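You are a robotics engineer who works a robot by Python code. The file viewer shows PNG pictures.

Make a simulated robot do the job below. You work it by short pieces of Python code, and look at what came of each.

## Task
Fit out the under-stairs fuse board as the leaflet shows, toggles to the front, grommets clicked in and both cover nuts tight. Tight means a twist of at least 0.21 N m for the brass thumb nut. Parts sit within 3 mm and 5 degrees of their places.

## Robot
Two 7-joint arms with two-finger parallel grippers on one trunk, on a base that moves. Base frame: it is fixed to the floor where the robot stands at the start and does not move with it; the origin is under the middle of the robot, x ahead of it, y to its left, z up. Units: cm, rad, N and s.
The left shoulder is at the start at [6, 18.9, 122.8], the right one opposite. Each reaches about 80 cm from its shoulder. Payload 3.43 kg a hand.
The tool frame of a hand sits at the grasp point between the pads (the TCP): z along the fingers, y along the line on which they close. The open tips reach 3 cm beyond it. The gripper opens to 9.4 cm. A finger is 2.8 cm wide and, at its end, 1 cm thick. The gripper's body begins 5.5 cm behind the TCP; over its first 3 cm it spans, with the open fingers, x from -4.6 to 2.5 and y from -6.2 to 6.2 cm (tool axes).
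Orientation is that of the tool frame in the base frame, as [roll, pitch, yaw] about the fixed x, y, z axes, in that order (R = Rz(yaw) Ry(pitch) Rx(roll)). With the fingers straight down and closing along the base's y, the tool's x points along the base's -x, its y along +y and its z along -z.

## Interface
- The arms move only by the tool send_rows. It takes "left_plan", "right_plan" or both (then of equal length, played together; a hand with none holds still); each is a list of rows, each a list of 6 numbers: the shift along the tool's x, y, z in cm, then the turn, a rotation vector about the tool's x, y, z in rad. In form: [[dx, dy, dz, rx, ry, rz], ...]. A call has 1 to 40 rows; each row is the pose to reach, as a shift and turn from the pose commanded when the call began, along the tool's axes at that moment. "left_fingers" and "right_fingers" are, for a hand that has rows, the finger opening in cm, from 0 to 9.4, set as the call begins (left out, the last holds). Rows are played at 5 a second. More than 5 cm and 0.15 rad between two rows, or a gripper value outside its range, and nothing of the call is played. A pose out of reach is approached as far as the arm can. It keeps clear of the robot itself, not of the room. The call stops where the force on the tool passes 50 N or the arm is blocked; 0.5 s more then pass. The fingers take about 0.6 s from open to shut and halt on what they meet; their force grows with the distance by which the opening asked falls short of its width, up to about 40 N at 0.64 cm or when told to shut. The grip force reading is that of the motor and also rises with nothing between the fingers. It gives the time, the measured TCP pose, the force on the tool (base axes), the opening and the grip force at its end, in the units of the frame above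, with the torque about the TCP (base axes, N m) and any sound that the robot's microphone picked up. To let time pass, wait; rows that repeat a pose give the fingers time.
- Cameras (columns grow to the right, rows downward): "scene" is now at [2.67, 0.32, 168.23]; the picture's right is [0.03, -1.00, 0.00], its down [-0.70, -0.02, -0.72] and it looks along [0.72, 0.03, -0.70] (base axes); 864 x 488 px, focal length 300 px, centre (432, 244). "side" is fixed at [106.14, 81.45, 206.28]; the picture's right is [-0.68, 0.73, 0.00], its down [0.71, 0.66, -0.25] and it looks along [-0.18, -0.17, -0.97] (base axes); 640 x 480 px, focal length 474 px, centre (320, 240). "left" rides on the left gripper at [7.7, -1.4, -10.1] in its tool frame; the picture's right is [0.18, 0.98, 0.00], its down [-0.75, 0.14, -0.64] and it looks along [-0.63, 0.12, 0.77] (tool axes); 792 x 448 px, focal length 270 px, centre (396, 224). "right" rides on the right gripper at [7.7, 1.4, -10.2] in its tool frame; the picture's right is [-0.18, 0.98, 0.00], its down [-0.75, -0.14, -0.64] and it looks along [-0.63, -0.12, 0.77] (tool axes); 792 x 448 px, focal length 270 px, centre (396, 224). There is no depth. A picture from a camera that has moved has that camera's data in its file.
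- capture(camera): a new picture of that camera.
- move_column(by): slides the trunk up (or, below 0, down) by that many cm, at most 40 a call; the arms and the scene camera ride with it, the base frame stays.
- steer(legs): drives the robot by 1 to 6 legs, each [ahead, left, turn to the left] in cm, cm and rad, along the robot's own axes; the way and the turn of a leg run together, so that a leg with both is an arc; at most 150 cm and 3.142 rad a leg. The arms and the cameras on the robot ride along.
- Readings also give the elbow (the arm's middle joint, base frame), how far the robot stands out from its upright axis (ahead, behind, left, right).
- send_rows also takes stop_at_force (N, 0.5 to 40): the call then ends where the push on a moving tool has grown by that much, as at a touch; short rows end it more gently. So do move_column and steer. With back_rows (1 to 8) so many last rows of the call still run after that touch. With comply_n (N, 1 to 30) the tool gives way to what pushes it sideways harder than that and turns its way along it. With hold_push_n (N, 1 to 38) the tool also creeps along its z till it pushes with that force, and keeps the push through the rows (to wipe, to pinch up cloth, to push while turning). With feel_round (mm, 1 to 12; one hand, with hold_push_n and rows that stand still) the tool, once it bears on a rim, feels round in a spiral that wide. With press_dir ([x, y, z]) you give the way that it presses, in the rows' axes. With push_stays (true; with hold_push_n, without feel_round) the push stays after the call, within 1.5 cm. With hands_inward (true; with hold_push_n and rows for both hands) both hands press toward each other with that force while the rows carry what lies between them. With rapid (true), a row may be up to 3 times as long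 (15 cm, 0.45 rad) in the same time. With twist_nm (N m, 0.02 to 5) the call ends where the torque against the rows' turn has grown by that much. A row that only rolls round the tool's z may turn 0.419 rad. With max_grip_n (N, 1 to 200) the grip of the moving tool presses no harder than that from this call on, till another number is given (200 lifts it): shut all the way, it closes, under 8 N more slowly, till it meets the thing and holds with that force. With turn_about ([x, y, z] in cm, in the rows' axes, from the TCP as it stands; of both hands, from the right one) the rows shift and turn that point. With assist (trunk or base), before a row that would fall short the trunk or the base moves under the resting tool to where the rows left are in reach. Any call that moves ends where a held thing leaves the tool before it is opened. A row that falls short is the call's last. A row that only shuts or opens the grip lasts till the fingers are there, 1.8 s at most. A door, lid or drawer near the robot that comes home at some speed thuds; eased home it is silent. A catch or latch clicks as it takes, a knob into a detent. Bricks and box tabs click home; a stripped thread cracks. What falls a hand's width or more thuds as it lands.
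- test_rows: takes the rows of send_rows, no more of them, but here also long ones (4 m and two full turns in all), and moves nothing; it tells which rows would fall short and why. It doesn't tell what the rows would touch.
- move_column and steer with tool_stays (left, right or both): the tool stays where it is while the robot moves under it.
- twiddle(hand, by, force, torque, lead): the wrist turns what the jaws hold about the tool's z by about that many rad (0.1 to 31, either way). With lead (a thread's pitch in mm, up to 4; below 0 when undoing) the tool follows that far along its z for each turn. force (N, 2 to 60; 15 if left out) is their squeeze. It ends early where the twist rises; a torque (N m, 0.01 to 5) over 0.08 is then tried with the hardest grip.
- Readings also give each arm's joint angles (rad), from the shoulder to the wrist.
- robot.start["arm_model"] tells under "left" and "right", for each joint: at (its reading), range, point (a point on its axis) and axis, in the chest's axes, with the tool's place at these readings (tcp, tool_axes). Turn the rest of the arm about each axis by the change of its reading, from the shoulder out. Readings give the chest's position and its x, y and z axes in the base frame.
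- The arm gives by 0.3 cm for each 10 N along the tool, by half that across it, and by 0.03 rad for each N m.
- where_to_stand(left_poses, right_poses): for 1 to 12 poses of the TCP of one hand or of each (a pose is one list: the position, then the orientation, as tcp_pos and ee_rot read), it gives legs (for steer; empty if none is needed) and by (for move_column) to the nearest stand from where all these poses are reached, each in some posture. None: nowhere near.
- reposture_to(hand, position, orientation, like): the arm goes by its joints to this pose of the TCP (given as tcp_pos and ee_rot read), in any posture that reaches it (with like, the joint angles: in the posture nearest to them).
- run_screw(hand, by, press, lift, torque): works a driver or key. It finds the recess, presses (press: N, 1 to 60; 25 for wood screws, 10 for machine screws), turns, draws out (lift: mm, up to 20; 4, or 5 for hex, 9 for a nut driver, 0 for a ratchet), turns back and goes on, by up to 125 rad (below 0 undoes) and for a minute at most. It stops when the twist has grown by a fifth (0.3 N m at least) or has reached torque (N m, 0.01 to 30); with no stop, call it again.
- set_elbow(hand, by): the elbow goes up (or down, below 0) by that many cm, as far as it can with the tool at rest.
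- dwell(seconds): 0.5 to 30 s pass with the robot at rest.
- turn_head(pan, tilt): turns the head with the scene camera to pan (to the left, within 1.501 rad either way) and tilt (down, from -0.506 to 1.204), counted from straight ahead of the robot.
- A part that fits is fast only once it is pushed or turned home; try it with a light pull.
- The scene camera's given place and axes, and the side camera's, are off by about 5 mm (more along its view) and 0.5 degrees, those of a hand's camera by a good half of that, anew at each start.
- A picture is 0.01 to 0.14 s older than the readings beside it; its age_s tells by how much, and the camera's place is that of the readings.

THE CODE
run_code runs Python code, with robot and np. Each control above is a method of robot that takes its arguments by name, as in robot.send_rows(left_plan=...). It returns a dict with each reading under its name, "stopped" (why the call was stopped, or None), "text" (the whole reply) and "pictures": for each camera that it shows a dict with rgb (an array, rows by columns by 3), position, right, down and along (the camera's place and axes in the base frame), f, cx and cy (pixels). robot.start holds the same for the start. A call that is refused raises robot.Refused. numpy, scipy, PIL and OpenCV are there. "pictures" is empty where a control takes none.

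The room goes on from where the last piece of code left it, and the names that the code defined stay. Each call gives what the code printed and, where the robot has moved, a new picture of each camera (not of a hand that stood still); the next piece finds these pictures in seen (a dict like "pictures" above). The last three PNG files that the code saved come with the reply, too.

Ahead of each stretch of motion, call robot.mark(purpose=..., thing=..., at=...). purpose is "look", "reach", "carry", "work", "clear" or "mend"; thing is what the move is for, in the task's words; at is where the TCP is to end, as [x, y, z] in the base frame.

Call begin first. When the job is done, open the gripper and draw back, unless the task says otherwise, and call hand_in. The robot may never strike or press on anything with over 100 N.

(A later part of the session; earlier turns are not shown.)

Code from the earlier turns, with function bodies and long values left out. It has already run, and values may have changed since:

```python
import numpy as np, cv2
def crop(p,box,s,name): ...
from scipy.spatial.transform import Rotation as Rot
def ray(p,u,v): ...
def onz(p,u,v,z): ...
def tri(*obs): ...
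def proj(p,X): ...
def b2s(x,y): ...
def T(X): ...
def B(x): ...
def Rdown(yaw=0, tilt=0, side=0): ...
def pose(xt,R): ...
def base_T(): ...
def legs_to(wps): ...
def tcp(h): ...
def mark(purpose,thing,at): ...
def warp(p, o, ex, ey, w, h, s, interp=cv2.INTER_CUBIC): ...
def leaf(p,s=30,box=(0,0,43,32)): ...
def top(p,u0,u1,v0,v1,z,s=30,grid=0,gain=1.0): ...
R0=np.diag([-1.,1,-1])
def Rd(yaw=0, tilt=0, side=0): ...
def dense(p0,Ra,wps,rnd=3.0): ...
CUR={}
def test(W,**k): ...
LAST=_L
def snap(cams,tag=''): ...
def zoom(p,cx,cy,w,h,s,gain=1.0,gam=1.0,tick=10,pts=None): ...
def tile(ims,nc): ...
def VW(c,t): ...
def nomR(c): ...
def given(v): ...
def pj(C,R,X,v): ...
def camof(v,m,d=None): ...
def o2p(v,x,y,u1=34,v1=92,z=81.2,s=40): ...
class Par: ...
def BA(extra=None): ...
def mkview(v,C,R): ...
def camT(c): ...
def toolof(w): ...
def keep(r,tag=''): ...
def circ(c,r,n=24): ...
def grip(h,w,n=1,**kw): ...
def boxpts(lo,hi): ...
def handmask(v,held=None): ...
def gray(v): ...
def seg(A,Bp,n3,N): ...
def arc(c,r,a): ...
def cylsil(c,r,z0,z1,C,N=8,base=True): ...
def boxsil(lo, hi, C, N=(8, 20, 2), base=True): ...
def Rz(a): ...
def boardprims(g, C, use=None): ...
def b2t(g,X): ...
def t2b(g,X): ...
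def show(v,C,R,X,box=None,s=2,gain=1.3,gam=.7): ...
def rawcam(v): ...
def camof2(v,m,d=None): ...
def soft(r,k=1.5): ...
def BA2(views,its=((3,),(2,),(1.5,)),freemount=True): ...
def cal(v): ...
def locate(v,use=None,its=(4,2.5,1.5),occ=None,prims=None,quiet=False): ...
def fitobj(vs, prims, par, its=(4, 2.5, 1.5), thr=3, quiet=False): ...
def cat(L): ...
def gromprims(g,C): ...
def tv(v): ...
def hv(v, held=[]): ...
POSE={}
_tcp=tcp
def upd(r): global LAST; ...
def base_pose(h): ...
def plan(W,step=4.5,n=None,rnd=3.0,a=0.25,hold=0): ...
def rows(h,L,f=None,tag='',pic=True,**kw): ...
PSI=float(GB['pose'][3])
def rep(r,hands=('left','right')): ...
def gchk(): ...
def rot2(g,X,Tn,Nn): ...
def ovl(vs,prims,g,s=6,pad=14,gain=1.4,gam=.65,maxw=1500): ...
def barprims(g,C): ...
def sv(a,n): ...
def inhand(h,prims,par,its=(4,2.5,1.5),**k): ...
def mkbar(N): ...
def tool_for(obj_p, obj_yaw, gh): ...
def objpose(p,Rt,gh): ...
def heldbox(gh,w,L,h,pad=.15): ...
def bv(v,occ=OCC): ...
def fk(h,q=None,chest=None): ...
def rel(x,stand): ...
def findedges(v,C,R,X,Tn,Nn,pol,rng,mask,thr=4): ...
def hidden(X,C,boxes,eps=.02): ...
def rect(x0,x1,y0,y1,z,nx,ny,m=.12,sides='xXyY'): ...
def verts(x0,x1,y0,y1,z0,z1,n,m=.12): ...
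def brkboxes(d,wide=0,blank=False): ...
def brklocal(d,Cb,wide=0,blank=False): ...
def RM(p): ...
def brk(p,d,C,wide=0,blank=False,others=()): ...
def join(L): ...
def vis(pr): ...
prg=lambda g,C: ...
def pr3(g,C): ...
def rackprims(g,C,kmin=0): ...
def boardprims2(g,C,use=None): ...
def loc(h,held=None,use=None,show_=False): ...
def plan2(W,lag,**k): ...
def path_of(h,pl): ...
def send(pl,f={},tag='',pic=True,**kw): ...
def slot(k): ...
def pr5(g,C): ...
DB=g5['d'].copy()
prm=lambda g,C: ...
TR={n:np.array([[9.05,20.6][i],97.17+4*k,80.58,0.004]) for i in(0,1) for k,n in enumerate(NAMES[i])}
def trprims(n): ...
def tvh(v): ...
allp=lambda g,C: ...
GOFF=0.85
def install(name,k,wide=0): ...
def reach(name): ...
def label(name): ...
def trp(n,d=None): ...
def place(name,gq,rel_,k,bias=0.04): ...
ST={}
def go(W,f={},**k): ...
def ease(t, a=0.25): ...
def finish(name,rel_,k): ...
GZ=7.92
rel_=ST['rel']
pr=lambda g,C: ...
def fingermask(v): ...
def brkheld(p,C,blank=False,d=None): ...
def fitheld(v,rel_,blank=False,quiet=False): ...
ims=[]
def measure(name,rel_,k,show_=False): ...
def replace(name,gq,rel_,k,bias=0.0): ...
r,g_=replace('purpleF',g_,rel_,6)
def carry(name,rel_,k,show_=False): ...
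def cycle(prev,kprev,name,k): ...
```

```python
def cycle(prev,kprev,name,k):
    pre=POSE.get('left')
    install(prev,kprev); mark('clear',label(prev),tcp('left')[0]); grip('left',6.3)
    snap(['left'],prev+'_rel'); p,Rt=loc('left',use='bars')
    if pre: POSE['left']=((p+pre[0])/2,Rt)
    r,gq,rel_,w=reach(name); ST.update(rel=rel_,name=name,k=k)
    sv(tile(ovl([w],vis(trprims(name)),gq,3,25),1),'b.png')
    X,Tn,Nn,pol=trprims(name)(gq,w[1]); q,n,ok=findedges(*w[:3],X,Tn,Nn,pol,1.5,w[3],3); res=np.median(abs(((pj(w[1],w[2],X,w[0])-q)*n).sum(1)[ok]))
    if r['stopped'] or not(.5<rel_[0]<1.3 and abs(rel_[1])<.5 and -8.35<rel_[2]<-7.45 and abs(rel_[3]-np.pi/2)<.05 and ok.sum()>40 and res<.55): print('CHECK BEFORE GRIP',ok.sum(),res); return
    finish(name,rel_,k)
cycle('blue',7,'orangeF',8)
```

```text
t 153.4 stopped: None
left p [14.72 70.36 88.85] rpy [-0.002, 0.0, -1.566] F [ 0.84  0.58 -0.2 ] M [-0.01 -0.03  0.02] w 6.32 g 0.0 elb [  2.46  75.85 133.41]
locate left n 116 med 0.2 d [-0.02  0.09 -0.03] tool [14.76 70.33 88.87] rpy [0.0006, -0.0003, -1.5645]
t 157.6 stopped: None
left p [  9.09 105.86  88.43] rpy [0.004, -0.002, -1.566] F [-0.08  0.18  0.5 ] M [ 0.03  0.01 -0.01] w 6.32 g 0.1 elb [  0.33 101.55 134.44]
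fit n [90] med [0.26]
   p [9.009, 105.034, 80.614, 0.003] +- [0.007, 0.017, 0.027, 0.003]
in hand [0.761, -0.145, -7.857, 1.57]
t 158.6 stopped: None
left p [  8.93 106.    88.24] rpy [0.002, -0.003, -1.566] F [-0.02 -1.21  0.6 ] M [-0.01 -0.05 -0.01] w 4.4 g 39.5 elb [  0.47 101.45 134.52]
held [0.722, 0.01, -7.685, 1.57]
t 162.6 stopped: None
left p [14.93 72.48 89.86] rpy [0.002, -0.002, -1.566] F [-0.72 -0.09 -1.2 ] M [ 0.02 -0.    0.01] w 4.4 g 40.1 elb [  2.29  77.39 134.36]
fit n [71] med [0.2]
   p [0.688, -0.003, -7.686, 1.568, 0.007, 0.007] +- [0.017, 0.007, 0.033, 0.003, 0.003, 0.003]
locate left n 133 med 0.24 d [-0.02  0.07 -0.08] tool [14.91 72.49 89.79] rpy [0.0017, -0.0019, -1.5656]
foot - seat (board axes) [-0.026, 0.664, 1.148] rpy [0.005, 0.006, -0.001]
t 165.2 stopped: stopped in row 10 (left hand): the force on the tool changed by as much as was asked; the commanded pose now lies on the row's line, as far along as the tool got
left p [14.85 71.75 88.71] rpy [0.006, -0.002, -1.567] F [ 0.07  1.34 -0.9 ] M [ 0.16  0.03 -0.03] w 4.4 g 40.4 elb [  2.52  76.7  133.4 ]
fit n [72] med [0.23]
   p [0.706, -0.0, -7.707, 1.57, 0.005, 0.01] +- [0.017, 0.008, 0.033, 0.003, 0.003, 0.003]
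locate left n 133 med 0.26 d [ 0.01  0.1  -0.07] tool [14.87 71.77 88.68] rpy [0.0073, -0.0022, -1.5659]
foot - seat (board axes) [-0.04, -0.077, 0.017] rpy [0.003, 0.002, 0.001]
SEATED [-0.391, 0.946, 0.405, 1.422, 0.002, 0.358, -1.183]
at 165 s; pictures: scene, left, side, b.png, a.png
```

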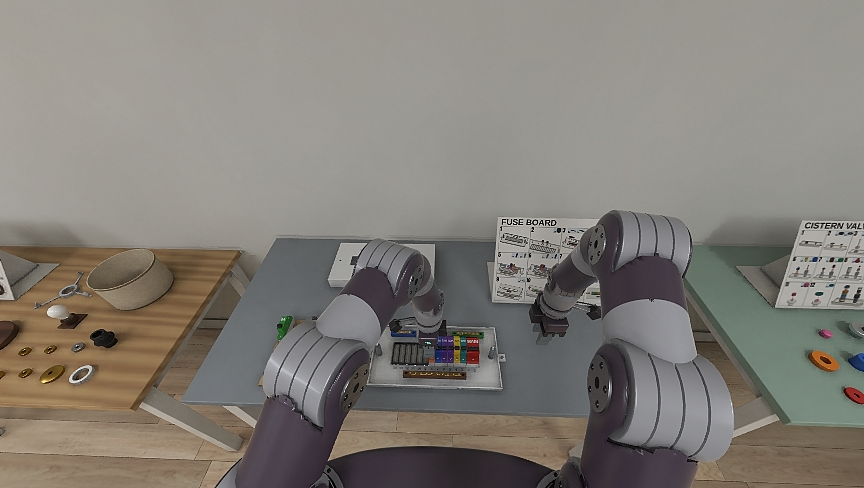

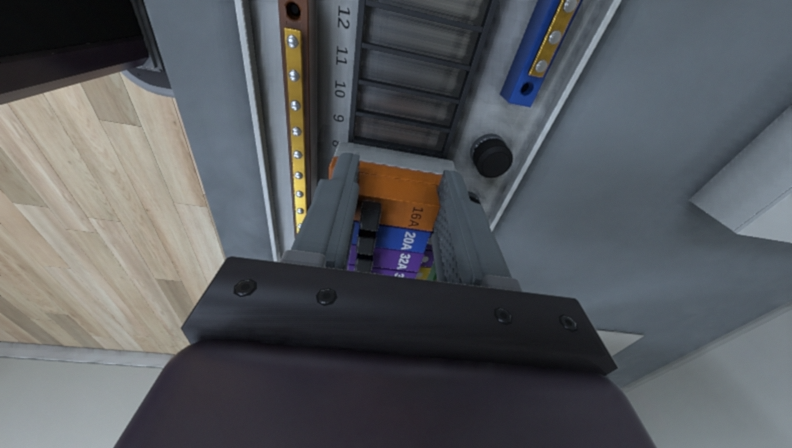

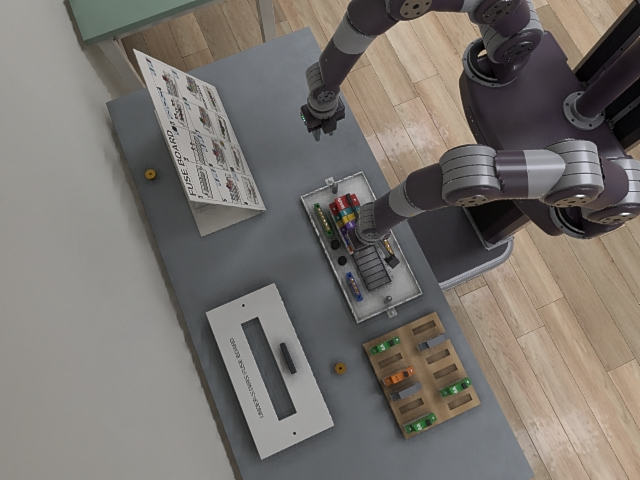

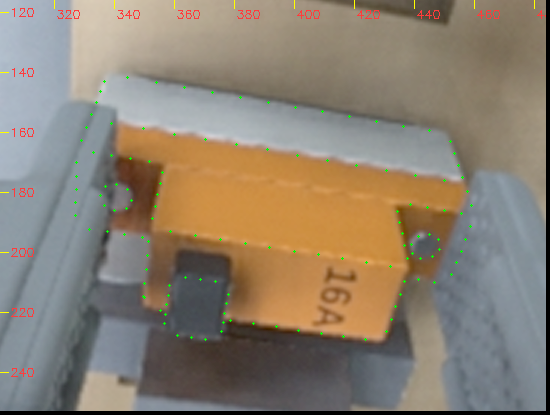

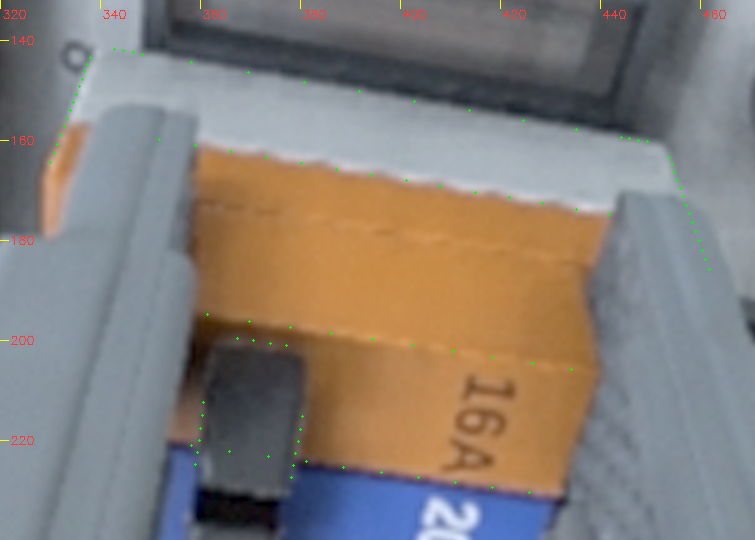

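```python
GOFF=0.9
cycle('orangeF',8,'orangeB',9)
import os; os.remove('b.png')
```

```text
t 165.7 stopped: None
left p [15.03 71.76 88.69] rpy [0.006, -0.001, -1.567] F [0.  0.  0.5] M [ 0.05 -0.01 -0.04] w 6.27 g 0.1 elb [  2.4   76.66 133.58]
locate left n 123 med 0.23 d [-0.01  0.03 -0.02] tool [14.97 71.68 88.69] rpy [0.0064, -0.0006, -1.5667]
t 169.0 stopped: None
left p [ 20.48 106.31  88.41] rpy [0.001, -0.004, -1.568] F [-0.83 -0.36  0.1 ] M [0.   0.02 0.  ] w 6.27 g 0.1 elb [  3.85  99.73 129.74]
fit n [65] med [0.28]
   p [20.622, 105.158, 80.601, 0.006] +- [0.007, 0.023, 0.032, 0.004]
in hand [1.022, 0.131, -7.801, 1.572]
t 170.7 stopped: None
left p [ 20.64 106.23  88.34] rpy [-0.001, -0.004, -1.568] F [0.51 0.33 1.2 ] M [ 0.03 -0.02  0.03] w 4.43 g 39.6 elb [  3.69  99.15 129.62]
held [1.034, 0.008, -7.736, 1.572]
t 174.7 stopped: None
left p [15.05 74.18 89.92] rpy [0.003, 0.001, -1.566] F [ 0.59  0.15 -1.5 ] M [-0.02 -0.02  0.  ] w 4.43 g 40.1 elb [  2.16  78.75 134.73]
fit n [66] med [0.15]
   p [0.981, -0.006, -7.679, 1.57, 0.006, 0.003] +- [0.019, 0.007, 0.036, 0.003, 0.003, 0.003]
locate left n 119 med 0.24 d [ 0.02 -0.04 -0.05] tool [15.09 73.99 89.88] rpy [0.0021, 0.001, -1.5654]
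foot - seat (board axes) [0.177, 0.097, 1.241] rpy [0.007, 0.001, 0.001]
t 176.6 stopped: stopped in row 7 (left hand): the force on the tool changed by as much as was asked; the commanded pose now lies on the row's line, as far along as the tool got
left p [14.87 74.4  89.36] rpy [0.001, -0.007, -1.566] F [0.64 0.28 0.5 ] M [ 0.03 -0.03  0.01] w 4.43 g 39.5 elb [  2.38  78.53 134.26]
fit n [68] med [0.17]
   p [0.991, -0.002, -7.704, 1.571, 0.007, 0.006] +- [0.02, 0.007, 0.036, 0.004, 0.003, 0.003]
locate left n 129 med 0.27 d [-0.05 -0.04 -0.03] tool [14.83 74.28 89.36] rpy [0.0007, -0.0065, -1.5655]
foot - seat (board axes) [-0.102, 0.316, 0.708] rpy [0.001, 0.006, 0.002]
NOT SEATED [-0.333, 0.881, 0.469, 1.431, 0.017, 0.354, -1.257]
at 177 s; pictures: scene, left, side, a.png
```

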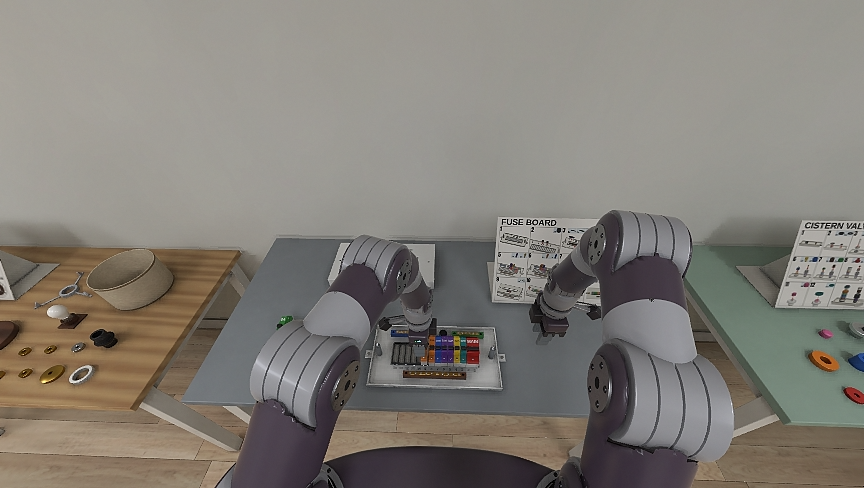

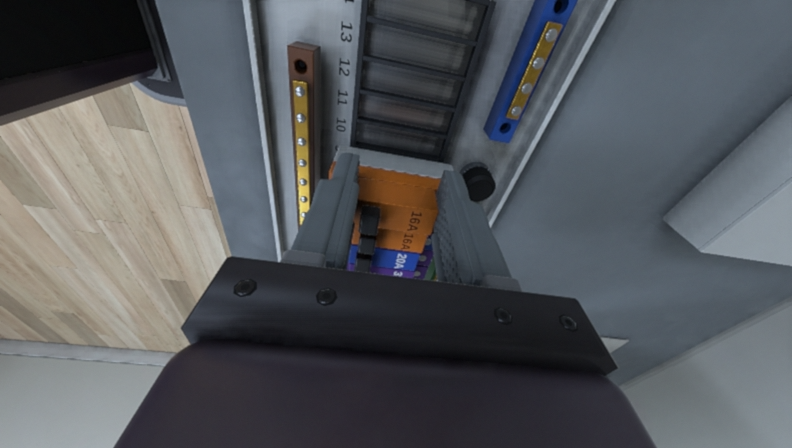

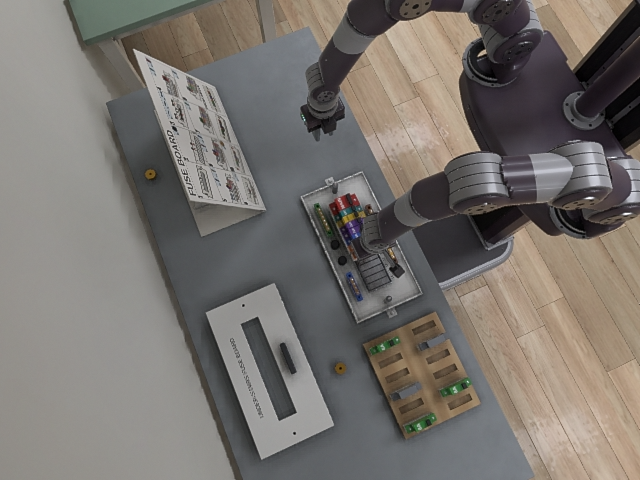

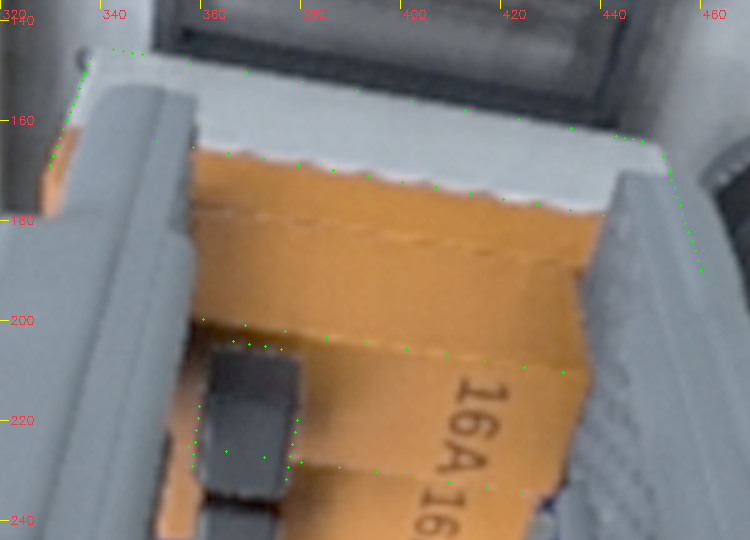

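```python
rel_=ST['rel']; g_=ST['g_']
p,Rt=POSE['left']; POSE['left']=(p+[-.03,.01,0],Rt)
r,g_=replace('orangeB',g_,rel_,9)
def carry(name,rel_,k,show_=False):
    at=rel_[:3].copy()
    d=np.array([rel_[0]-GOFF,rel_[1],rel_[2]+GZ]); d=np.where(abs(d)>[.2,.12,.25],d*.7,0)
    row=[float(x) for x in R0@d]+[0.,0.,0.]
    r=upd(robot.send_rows(left_plan=[row,row] if d.any() else [row],left_fingers=0.)); rep(r,['left'])
    if not(4.2<LAST['left_width']<4.6 and LAST['left_finger_force']>25): print('BAD GRIP'); return None
    o=TR.pop(name); snap(['left'],name+'_held'); rel_[:3]-=d
    v=CUR['left']; h=hv(v); gq=fitobj([h],lambda g,C: brk(g['p'],DB,C,0,name.startswith('blank'),[(np.array([g['p'][0]-4,*g['p'][1:4]]),0,False)] if any(abs(x[0]-o[0])<1 and abs(x[1]-o[1]-4)<1 for x in TR.values()) else []),dict(p=([rel_[0],0,rel_[2],np.pi/2],[.15,.05,.1,.005])),its=(4,2.5,1.5),quiet=True)
    rel_[:3]=gq['p'][:3]; print('held',np.round(rel_,3).tolist())
    # best guess of the commanded pose: the aim at the tray, and the two pictures there
    est=(np.array([GOFF,0,-GZ])-d+at-d+rel_[:3])/3
    R_=Rd(o[3]-np.pi/2); POSE['left']=(o[:3]*[1,1,0]+[0,0,80.62]-R_@R0@est,R_)
    gh=dict(p=np.array([rel_[0],0,rel_[2],np.pi/2])); pt,Rt_=tool_for(slot(k),PSI,gh); p0=base_pose('left')[0]
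    zc=88.9-rel_[2]+.3; aim=pt+[0,.5,1.2]
    Wd={'left':[([*p0[:2],zc+1],None),([pt[0],pt[1]+1.4,zc+.5],Rt_),(aim,None)]}
    mark('carry',label(name),aim); r=go(Wd,tag=name+'_hov',rnd=2.5)
    if r['stopped'] or LAST['left_width']<4.2: print('CARRY TROUBLE'); return None
    gq=measure(name,rel_,k,show_); p,Rt=POSE['left']; print('dev',p-aim)
    POSE['left']=(aim+.5*(p-aim),Rot.from_matrix([Rt,Rt_]).mean().as_matrix()); gq['off']=gq['off']-.5*(p-aim)
    return gq
```

```text
t 178.9 stopped: stopped in row 9 (left hand): the force on the tool changed by as much as was asked; the commanded pose now lies on the row's line, as far along as the tool got
left p [14.91 73.97 88.7 ] rpy [0.007, -0.007, -1.569] F [-0.03  0.32 -0.1 ] M [ 0.02  0.04 -0.02] w 4.43 g 39.8 elb [  2.63  78.24 133.59]
fit n [73] med [0.17]
   p [0.991, -0.007, -7.702, 1.571, 0.007, 0.006] +- [0.018, 0.007, 0.034, 0.003, 0.003, 0.003]
locate left n 131 med 0.23 d [-0.01 -0.04 -0.06] tool [14.91 73.95 88.67] rpy [0.0067, -0.0051, -1.5664]
foot - seat (board axes) [0.022, -0.003, 0.022] rpy [0.002, -0.001, 0.001]
at 179 s; pictures: scene, left, side, a.png
```

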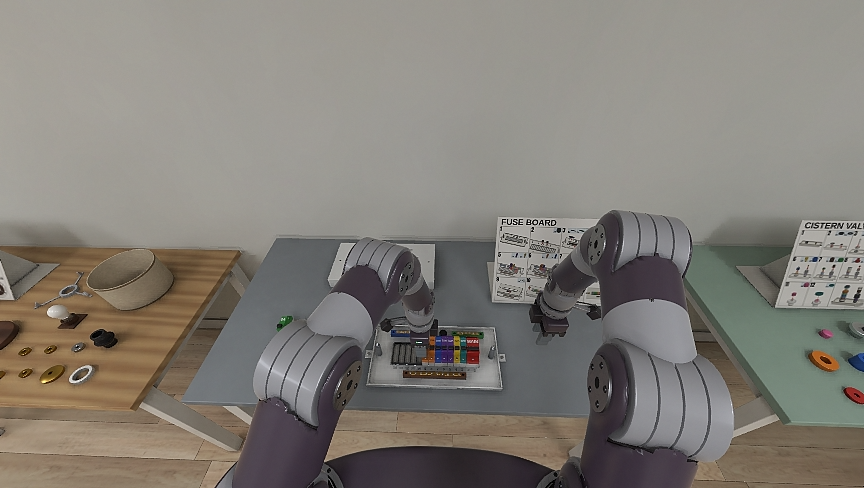

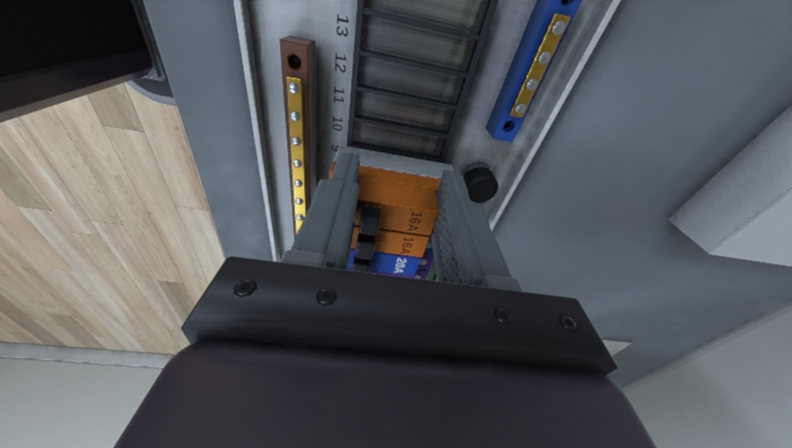

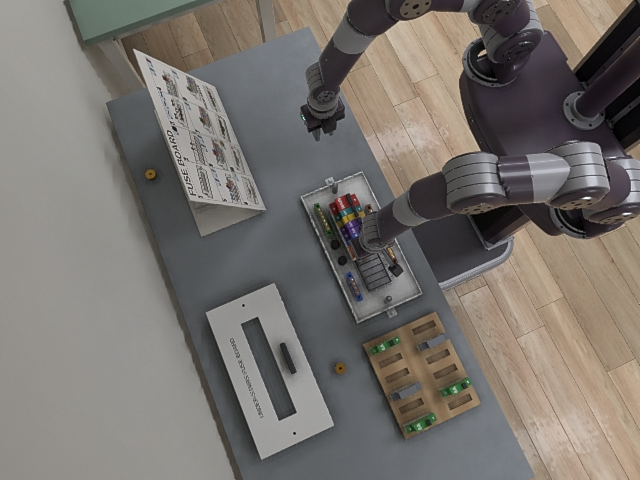

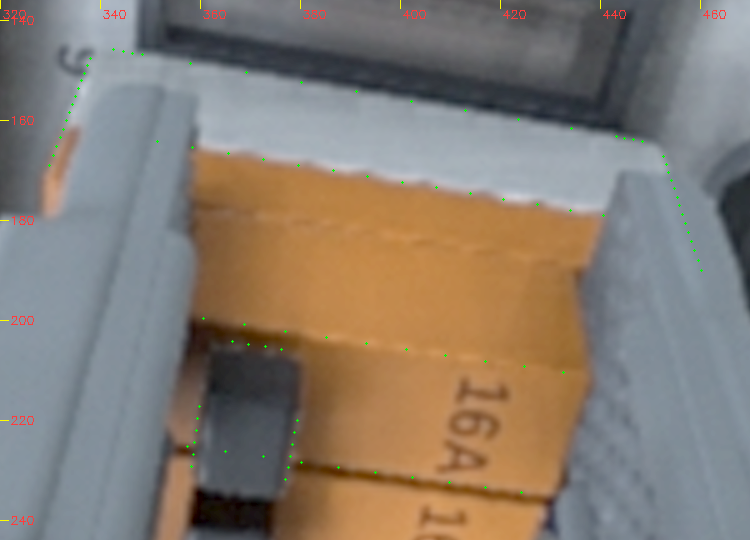

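```python
def tidy():
    for f in('a.png','b.png'):
        if os.path.exists(f) and ST.get('g_') is not None and abs(ST['g_']['off']).max()<.17 and ST.get('done')==ST['name']: os.remove(f)
_finish=finish
def finish(name,rel_,k):
    ST['g_']=None; _finish(name,rel_,k); ST['done']=name; tidy()
cycle('orangeB',9,'greenB1',10)
```

```text
t 179.6 stopped: None
left p [14.96 74.07 88.63] rpy [0.007, -0.014, -1.567] F [0.18 0.84 0.3 ] M [-0.02 -0.03 -0.01] w 6.33 g 0.0 elb [  2.3   78.26 133.46]
locate left n 113 med 0.25 d [-0.02 -0.07 -0.09] tool [14.9  73.95 88.62] rpy [0.0073, -0.0133, -1.5667]
t 182.3 stopped: None
left p [20.75 98.1  88.84] rpy [0.003, 0.006, -1.568] F [ 0.09  0.04 -0.4 ] M [0.01 0.02 0.  ] w 6.33 g 0.1 elb [  4.56  94.36 131.12]
fit n [89] med [0.25]
   p [20.748, 97.046, 80.587, 0.004] +- [0.007, 0.018, 0.029, 0.003]
in hand [1.074, -0.015, -8.211, 1.572]
t 183.2 stopped: None
left p [20.54 98.16 88.68] rpy [0.002, 0.006, -1.567] F [-0.89  0.05  2.8 ] M [-0.05 -0.01 -0.01] w 4.43 g 40.1 elb [  4.55  94.47 130.79]
held [1.099, 0.006, -8.166, 1.572]
t 185.9 stopped: None
left p [14.73 76.19 90.09] rpy [0.004, 0.004, -1.57] F [ 0.22 -0.01 -1.2 ] M [-0.02  0.01  0.01] w 4.43 g 40.1 elb [  2.55  79.67 134.79]
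fit n [66] med [0.18]
   p [1.042, -0.007, -8.115, 1.571, 0.003, 0.009] +- [0.02, 0.008, 0.038, 0.003, 0.003, 0.003]
locate left n 131 med 0.24 d [ 0.03  0.07 -0.04] tool [14.79 76.17 90.02] rpy [0.0045, 0.0039, -1.5686]
foot - seat (board axes) [-0.133, 0.439, 0.94] rpy [0.007, 0.005, -0.001]
dev [-0.11 -0.15 -0.31]
t 188.4 stopped: stopped in row 10 (left hand): the force on the tool changed by as much as was asked; the commanded pose now lies on the row's line, as far along as the tool got
left p [14.88 75.76 89.02] rpy [0.007, 0.001, -1.57] F [1.23 0.42 0.6 ] M [ 0.01 -0.01  0.05] w 4.43 g 40.2 elb [  2.54  79.55 133.97]
fit n [72] med [0.16]
   p [1.036, 0.007, -8.097, 1.569, 0.003, 0.012] +- [0.018, 0.009, 0.036, 0.003, 0.003, 0.003]
locate left n 133 med 0.27 d [ 0.01  0.07 -0.06] tool [14.91 75.75 89.  ] rpy [0.0082, 0.0005, -1.5688]
foot - seat (board axes) [0.012, -0.006, -0.057] rpy [0.003, 0.004, -0.003]
SEATED [-0.302, 0.864, 0.513, 1.415, -0.005, 0.339, -1.271]
at 188 s; pictures: scene, left, side
```

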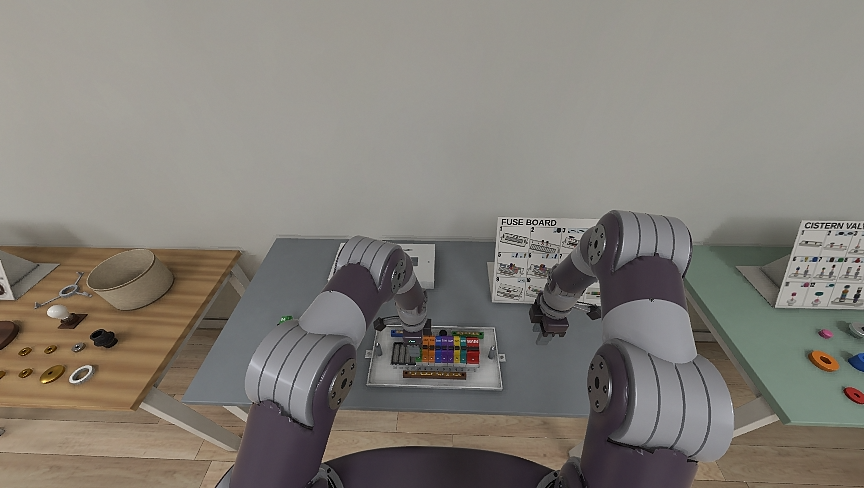

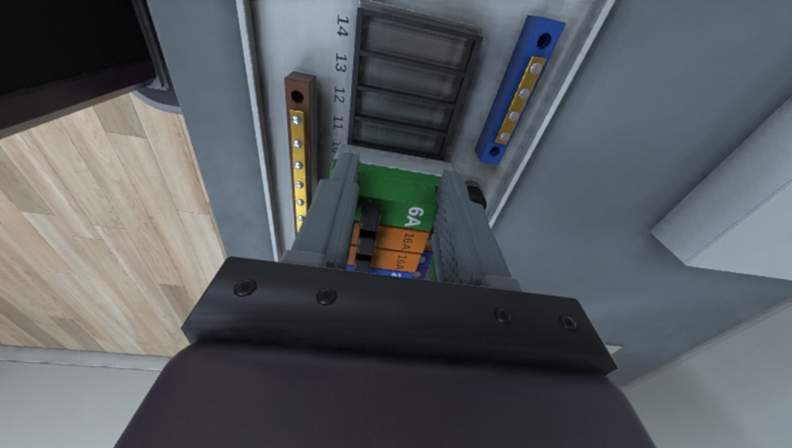

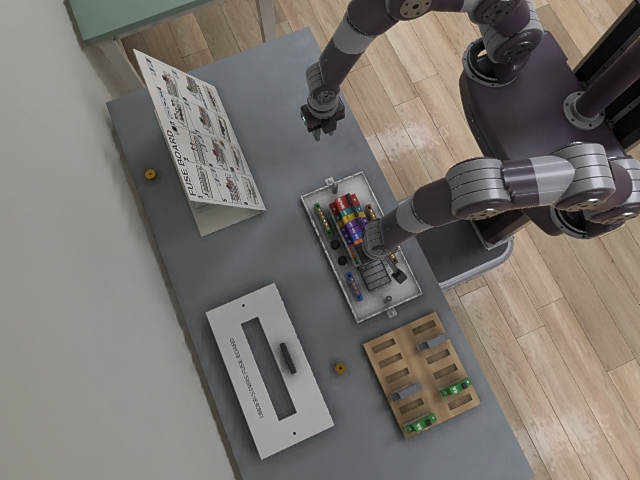

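```python
GOFF=0.85
cycle('greenB1',10,'greenF',11)
```

```text
t 188.9 stopped: None
left p [14.88 75.76 89.  ] rpy [0.007, 0.001, -1.57] F [ 0.08 -0.18  0.2 ] M [-0.01  0.01  0.01] w 6.32 g 0.1 elb [  2.54  79.55 133.97]
locate left n 112 med 0.21 d [ 0.01  0.07 -0.06] tool [14.9  75.75 88.97] rpy [0.0078, 0.0009, -1.5693]
t 192.7 stopped: None
left p [  8.98 114.14  88.37] rpy [0.007, -0.001, -1.57] F [-0.03  1.08 -0.1 ] M [0.01 0.04 0.04] w 6.32 g 0.1 elb [ -2.04 105.67 132.8 ]
fit n [88] med [0.22]
   p [9.024, 113.021, 80.542, 0.005] +- [0.006, 0.017, 0.027, 0.003]
in hand [1.024, -0.053, -7.867, 1.573]
t 193.7 stopped: None
left p [  9.06 114.23  88.51] rpy [0.006, -0.003, -1.569] F [-0.06 -0.35  0.8 ] M [ 0.03 -0.06 -0.02] w 4.42 g 39.7 elb [ -1.63 105.65 132.6 ]
held [1.041, 0.022, -7.87, 1.573]
t 197.9 stopped: None
left p [14.86 77.84 90.04] rpy [0.004, -0.003, -1.569] F [ 0.29 -0.42 -0.1 ] M [ 0.    0.02 -0.01] w 4.42 g 40.2 elb [  2.2   80.94 134.36]
fit n [67] med [0.17]
   p [0.968, -0.005, -7.81, 1.57, 0.007, 0.013] +- [0.019, 0.007, 0.037, 0.003, 0.003, 0.003]
locate left n 118 med 0.26 d [ 0.02  0.08 -0.1 ] tool [14.9  77.83 89.92] rpy [0.0041, -0.0018, -1.5685]
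foot - seat (board axes) [-0.033, 0.327, 1.154] rpy [0.005, 0.009, -0.002]
dev [ 0.01 -0.23 -0.11]
t 200.4 stopped: stopped in row 10 (left hand): the force on the tool changed by as much as was asked; the commanded pose now lies on the row's line, as far along as the tool got
left p [14.88 77.65 88.85] rpy [0.011, -0.012, -1.568] F [ 0.12 -1.04 -0.1 ] M [-0.09 -0.02 -0.02] w 4.42 g 40.2 elb [  2.67  80.78 133.59]
fit n [68] med [0.18]
   p [0.969, 0.026, -7.801, 1.568, 0.006, 0.018] +- [0.019, 0.009, 0.036, 0.003, 0.003, 0.003]
locate left n 118 med 0.32 d [-0.04 -0.01 -0.11] tool [14.91 77.59 88.77] rpy [0.0119, -0.0118, -1.5681]
foot - seat (board axes) [0.034, 0.006, 0.02] rpy [-0.006, 0.006, -0.004]
SEATED [-0.253, 0.84, 0.559, 1.41, 0.028, 0.318, -1.349]
at 200 s; pictures: scene, left, side
```

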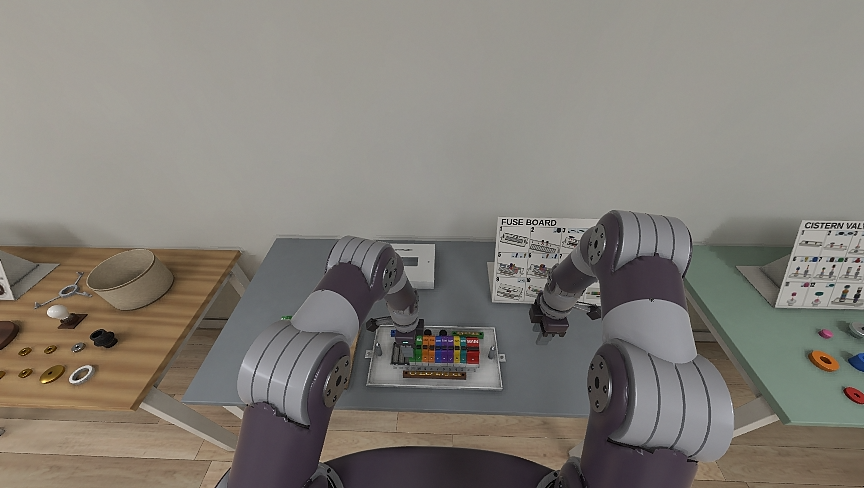

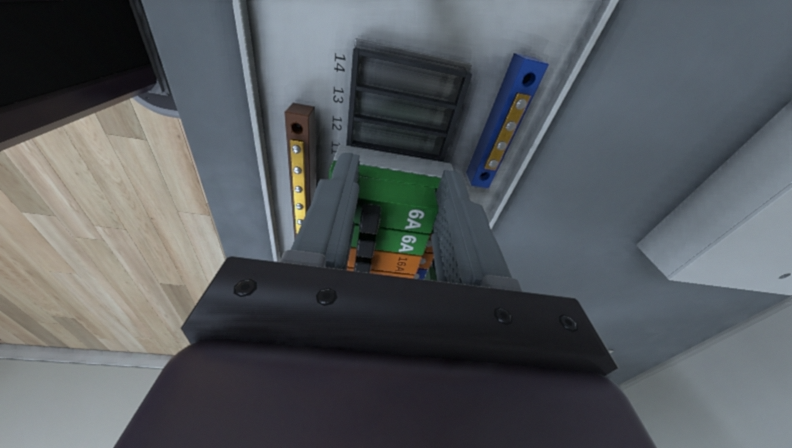

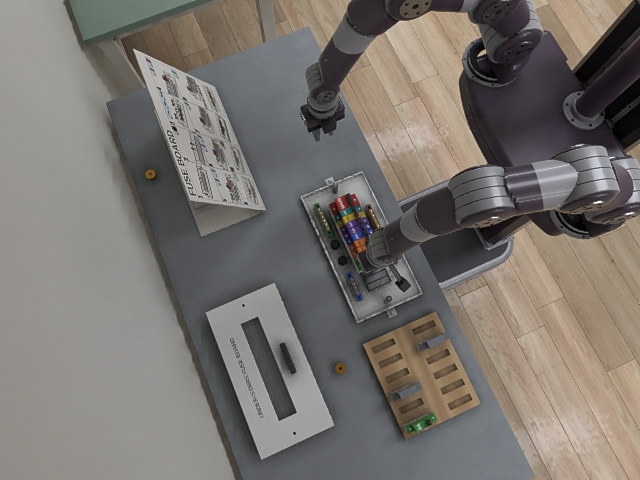

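```python
for n in('greenB2','blankB','blankF'): TR[n][1]-=0.08
cycle('greenF',11,'greenB2',12)
```

```text
t 201.0 stopped: None
left p [14.78 77.58 88.8 ] rpy [0.011, -0.011, -1.568] F [ 0.75  0.54 -0.3 ] M [ 0.   -0.01  0.01] w 6.33 g 0.0 elb [  2.58  80.64 133.98]
locate left n 101 med 0.28 d [ 0.03  0.09 -0.03] tool [14.78 77.64 88.68] rpy [0.0122, -0.0102, -1.5677]
t 205.1 stopped: None
left p [ 20.53 118.1   88.63] rpy [0.001, 0.005, -1.558] F [ 0.17 -0.14 -0.4 ] M [-0.01  0.02 -0.03] w 6.33 g 0.0 elb [  1.5  105.21 124.42]
fit n [88] med [0.25]
   p [20.623, 117.158, 80.635, 0.003] +- [0.006, 0.017, 0.028, 0.003]
in hand [0.852, 0.049, -7.904, 1.559]
t 206.1 stopped: None
left p [ 20.58 118.08  88.68] rpy [-0.004, 0.004, -1.556] F [-0.77 -0.23  2.1 ] M [ 0.03 -0.02 -0.01] w 4.44 g 39.8 elb [  1.68 105.34 124.45]
held [0.851, 0.003, -8.022, 1.559]
t 210.4 stopped: None
left p [14.85 79.32 90.18] rpy [-0.002, 0.001, -1.564] F [ 0.5  -0.65 -1.7 ] M [ 0.04 -0.02  0.03] w 4.44 g 40.3 elb [  2.25  82.02 135.07]
fit n [73] med [0.23]
   p [0.793, -0.011, -7.978, 1.564, 0.003, 0.001] +- [0.017, 0.008, 0.034, 0.003, 0.003, 0.003]
locate left n 136 med 0.23 d [-0.09  0.08 -0.09] tool [14.85 79.42 90.08] rpy [0.0001, 0.0015, -1.5627]
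foot - seat (board axes) [-0.053, 0.316, 1.139] rpy [0.005, 0.001, -0.002]
dev [-0.04 -0.25 -0.1 ]
t 213.0 stopped: stopped in row 10 (left hand): the force on the tool changed by as much as was asked; the commanded pose now lies on the row's line, as far along as the tool got
left p [14.96 79.07 89.03] rpy [0.001, -0.001, -1.562] F [ 0.75 -0.98 -0.2 ] M [-0.03 -0.03  0.02] w 4.44 g 40.1 elb [  2.74  81.84 133.92]
fit n [71] med [0.25]
   p [0.787, 0.023, -7.961, 1.561, 0.002, 0.01] +- [0.017, 0.009, 0.035, 0.003, 0.003, 0.003]
locate left n 125 med 0.2 d [-0.02  0.04 -0.11] tool [14.92 79.11 88.89] rpy [0.0013, -0.0001, -1.5616]
foot - seat (board axes) [0.011, -0.004, -0.032] rpy [0.002, 0.009, -0.005]
SEATED [-0.22, 0.822, 0.588, 1.391, 0.002, 0.339, -1.351]
at 213 s; pictures: scene, left, side
```

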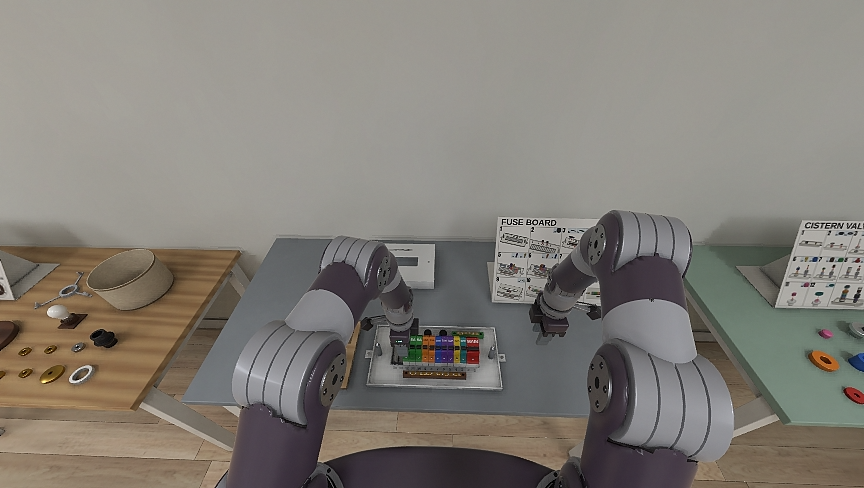

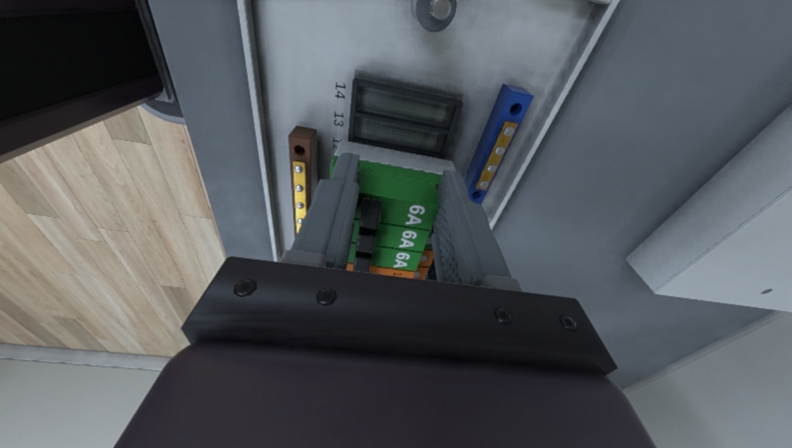

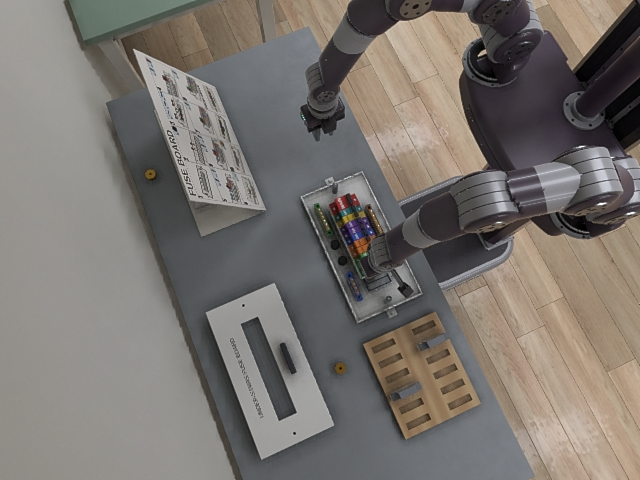

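```python
def to_part(prev,kprev,name,k):
    pre=POSE.get('left')
    install(prev,kprev); mark('clear',label(prev),tcp('left')[0]); grip('left',6.3)
    snap(['left'],prev+'_rel'); p,Rt=loc('left',use='bars')
    if pre: POSE['left']=((p+pre[0])/2,Rt)
    r,gq,rel_,w=reach(name); ST.update(rel=rel_,name=name,k=k)
    sv(tile(ovl([w],vis(trprims(name)),gq,6,15),1),'b.png')
TR['blankB'][3]=0.004
to_part('greenB2',12,'blankB',13)
```

```text
t 213.5 stopped: None
left p [14.87 79.21 88.82] rpy [-0.002, -0.001, -1.562] F [-0.35  0.06  0.1 ] M [ 0.01 -0.02 -0.01] w 6.33 g 0.1 elb [  2.67  81.92 133.65]
locate left n 102 med 0.2 d [-0.05  0.02  0.  ] tool [14.91 79.18 88.8 ] rpy [-0.0002, -0.0006, -1.5612]
t 217.1 stopped: None
left p [ 20.61 110.2   88.51] rpy [0.001, -0.001, -1.562] F [ 0.13 -0.81  0.2 ] M [ 0.03 -0.02 -0.01] w 6.33 g 0.1 elb [  2.82 101.35 128.02]
fit n [71] med [0.22]
   p [20.625, 109.101, 80.579, 0.004] +- [0.009, 0.019, 0.03, 0.003]
in hand [0.999, 0.048, -7.928, 1.565]
at 217 s; pictures: scene, left, side, b.png
```

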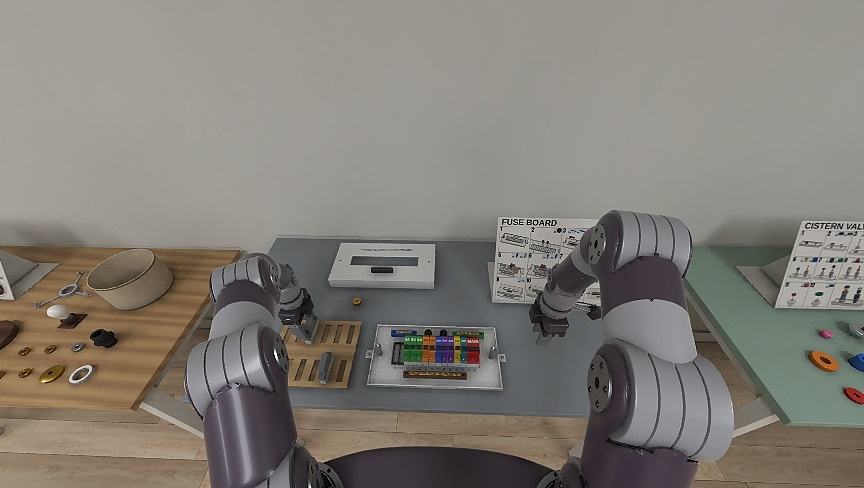

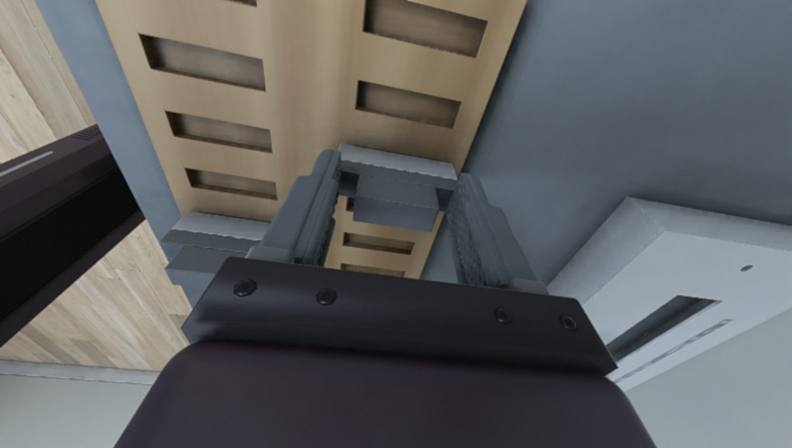

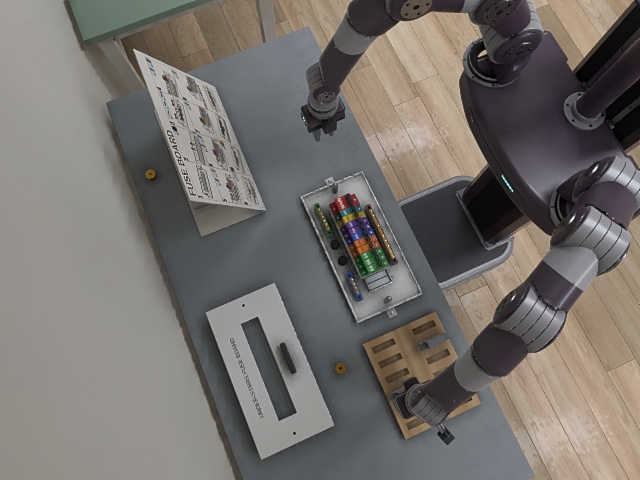

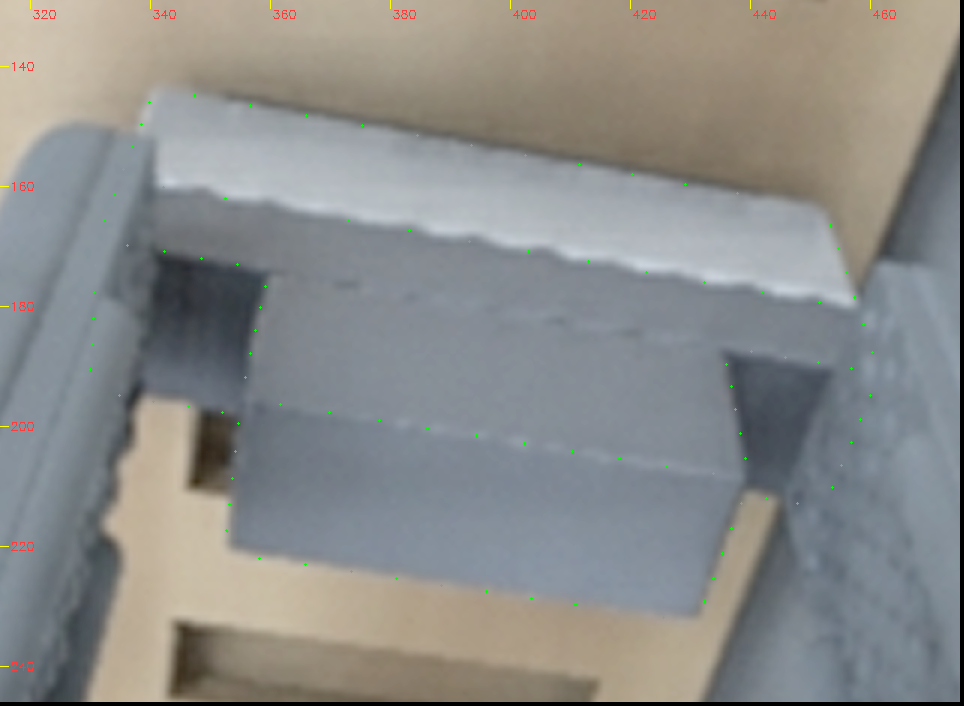

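```python
finish('blankB',ST['rel'],13)
```

```text
t 218.2 stopped: None
left p [ 20.52 110.06  88.51] rpy [0.004, 0.0, -1.571] F [-0.61  0.39  1.6 ] M [0.02 0.01 0.  ] w 4.37 g 40.3 elb [  2.82 101.35 128.02]
held [0.945, -0.008, -7.919, 1.565]
t 222.0 stopped: None
left p [14.88 81.44 90.1 ] rpy [0.005, 0.0, -1.571] F [ 0.32  0.03 -0.9 ] M [ 0.01 -0.01  0.01] w 4.37 g 40.1 elb [  2.43  83.59 135.  ]
fit n [55] med [0.15]
   p [0.873, 0.001, -7.844, 1.572, 0.004, 0.005] +- [0.018, 0.026, 0.036, 0.004, 0.003, 0.007]
locate left n 127 med 0.21 d [ 0.03  0.1  -0.04] tool [14.97 81.53 90.  ] rpy [0.0055, 0.0, -1.5693]
foot - seat (board axes) [0.112, 0.538, 1.198] rpy [0.004, -0.001, -0.001]
dev [ 0.09 -0.03 -0.08]
t 224.5 stopped: stopped in row 10 (left hand): the force on the tool changed by as much as was asked; the commanded pose now lies on the row's line, as far along as the tool got
left p [14.88 81.16 88.92] rpy [0.004, 0.0, -1.571] F [-0.81 -0.13  0.  ] M [-0.05 -0.01 -0.01] w 4.37 g 40.0 elb [  2.64  83.13 134.11]
fit n [60] med [0.17]
   p [0.892, 0.026, -7.883, 1.571, 0.005, 0.006] +- [0.018, 0.027, 0.035, 0.004, 0.003, 0.007]
locate left n 136 med 0.16 d [-0.01  0.06 -0.06] tool [14.89 81.04 88.84] rpy [0.0052, -0.0015, -1.5695]
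foot - seat (board axes) [0.041, 0.015, 0.006] rpy [0.004, 0.001, -0.002]
SEATED [-0.173, 0.801, 0.616, 1.395, 0.007, 0.323, -1.412]
at 224 s; pictures: scene, left, side
```

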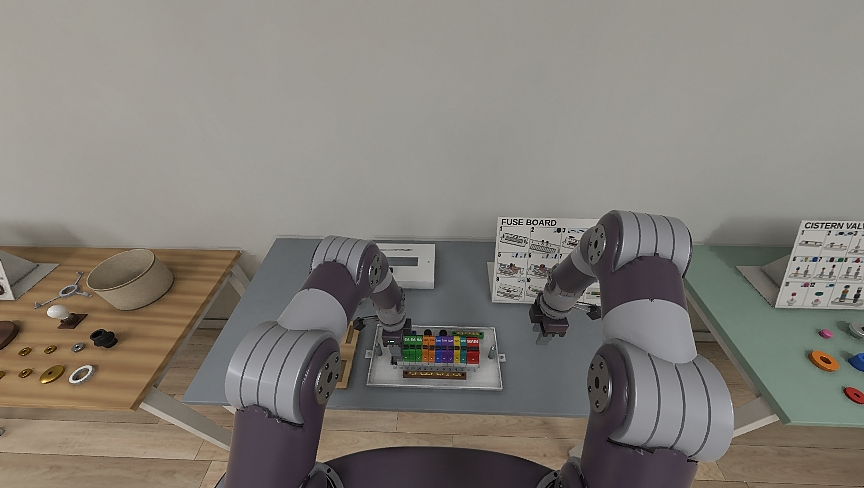

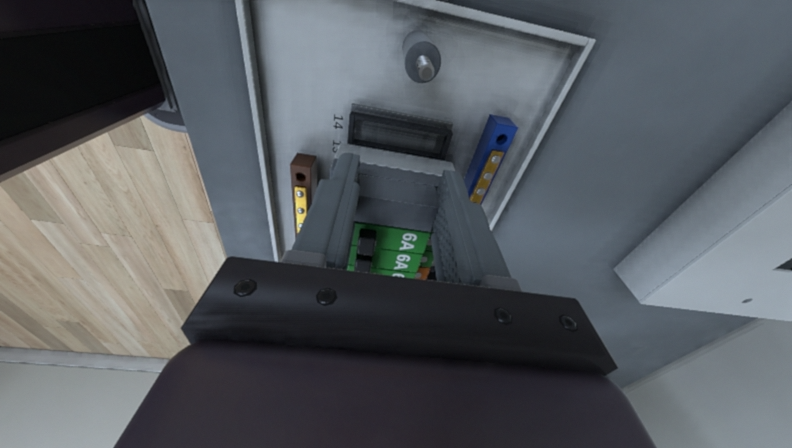

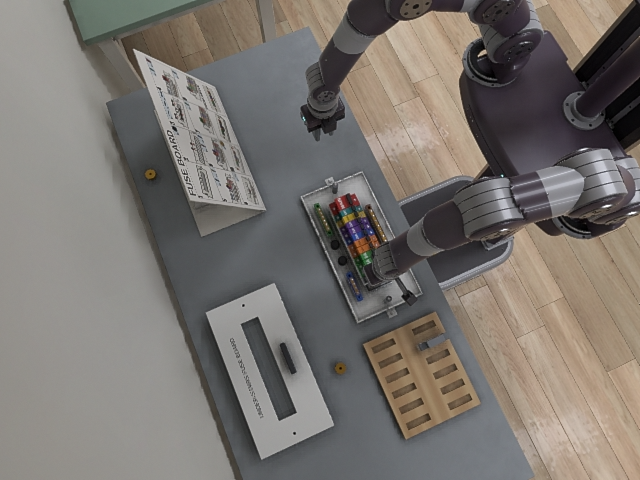

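```python
cycle('blankB',13,'blankF',14)
```

```text
t 225.0 stopped: None
left p [14.86 81.21 88.9 ] rpy [0.004, 0.0, -1.571] F [-0.43 -0.51  0.4 ] M [ 0.01  0.04 -0.01] w 6.23 g 0.0 elb [  2.64  83.13 134.11]
locate left n 122 med 0.17 d [-0.02  0.06 -0.05] tool [14.87 81.08 88.83] rpy [0.0051, -0.0017, -1.5696]
t 228.0 stopped: None
left p [  8.98 101.7   88.49] rpy [-0.005, -0.003, -1.563] F [0.05 0.13 0.4 ] M [ 0.01  0.01 -0.02] w 6.23 g 0.0 elb [  0.01  98.34 134.64]
fit n [71] med [0.28]
   p [9.133, 101.104, 80.585, 0.003] +- [0.008, 0.017, 0.03, 0.004]
in hand [0.573, 0.173, -7.89, 1.565]
t 229.0 stopped: None
left p [  9.01 101.87  88.47] rpy [-0.006, -0.007, -1.562] F [ 0.49 -0.12  2.2 ] M [ 0.03 -0.02  0.  ] w 4.37 g 40.2 elb [  0.38  98.37 134.67]
held [0.609, -0.004, -7.896, 1.565]
t 231.5 stopped: None
left p [15.16 83.35 90.09] rpy [-0.001, -0.003, -1.564] F [ 0.4  -0.92  0.  ] M [-0.02  0.02 -0.02] w 4.37 g 39.6 elb [  2.6   84.77 134.93]
fit n [58] med [0.16]
   p [0.579, 0.029, -7.885, 1.565, 0.006, 0.004] +- [0.016, 0.025, 0.034, 0.004, 0.003, 0.007]
locate left n 109 med 0.16 d [-0.09 -0.04 -0.1 ] tool [15.06 83.23 89.96] rpy [-0.0014, -0.0032, -1.5626]
foot - seat (board axes) [0.189, 0.701, 1.12] rpy [0.003, 0.006, -0.001]
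dev [ 0.19  0.2  -0.09]
t 234.0 stopped: stopped in row 10 (left hand): the force on the tool changed by as much as was asked; the commanded pose now lies on the row's line, as far along as the tool got
left p [14.8  82.63 88.97] rpy [0.005, -0.013, -1.565] F [ 0.4  -1.68  0.4 ] M [-0.04  0.04  0.01] w 4.37 g 39.8 elb [  2.92  84.34 133.76]
fit n [61] med [0.14]
   p [0.576, 0.017, -7.876, 1.566, 0.006, 0.004] +- [0.016, 0.027, 0.032, 0.004, 0.003, 0.007]
locate left n 101 med 0.13 d [ 0.02  0.01 -0.09] tool [14.82 82.6  88.84] rpy [0.005, -0.0121, -1.563]
foot - seat (board axes) [-0.015, 0.002, 0.014] rpy [-0.006, -0.001, -0.0]
SEATED [-0.129, 0.791, 0.63, 1.401, 0.04, 0.312, -1.482]
at 234 s; pictures: scene, left, side
```

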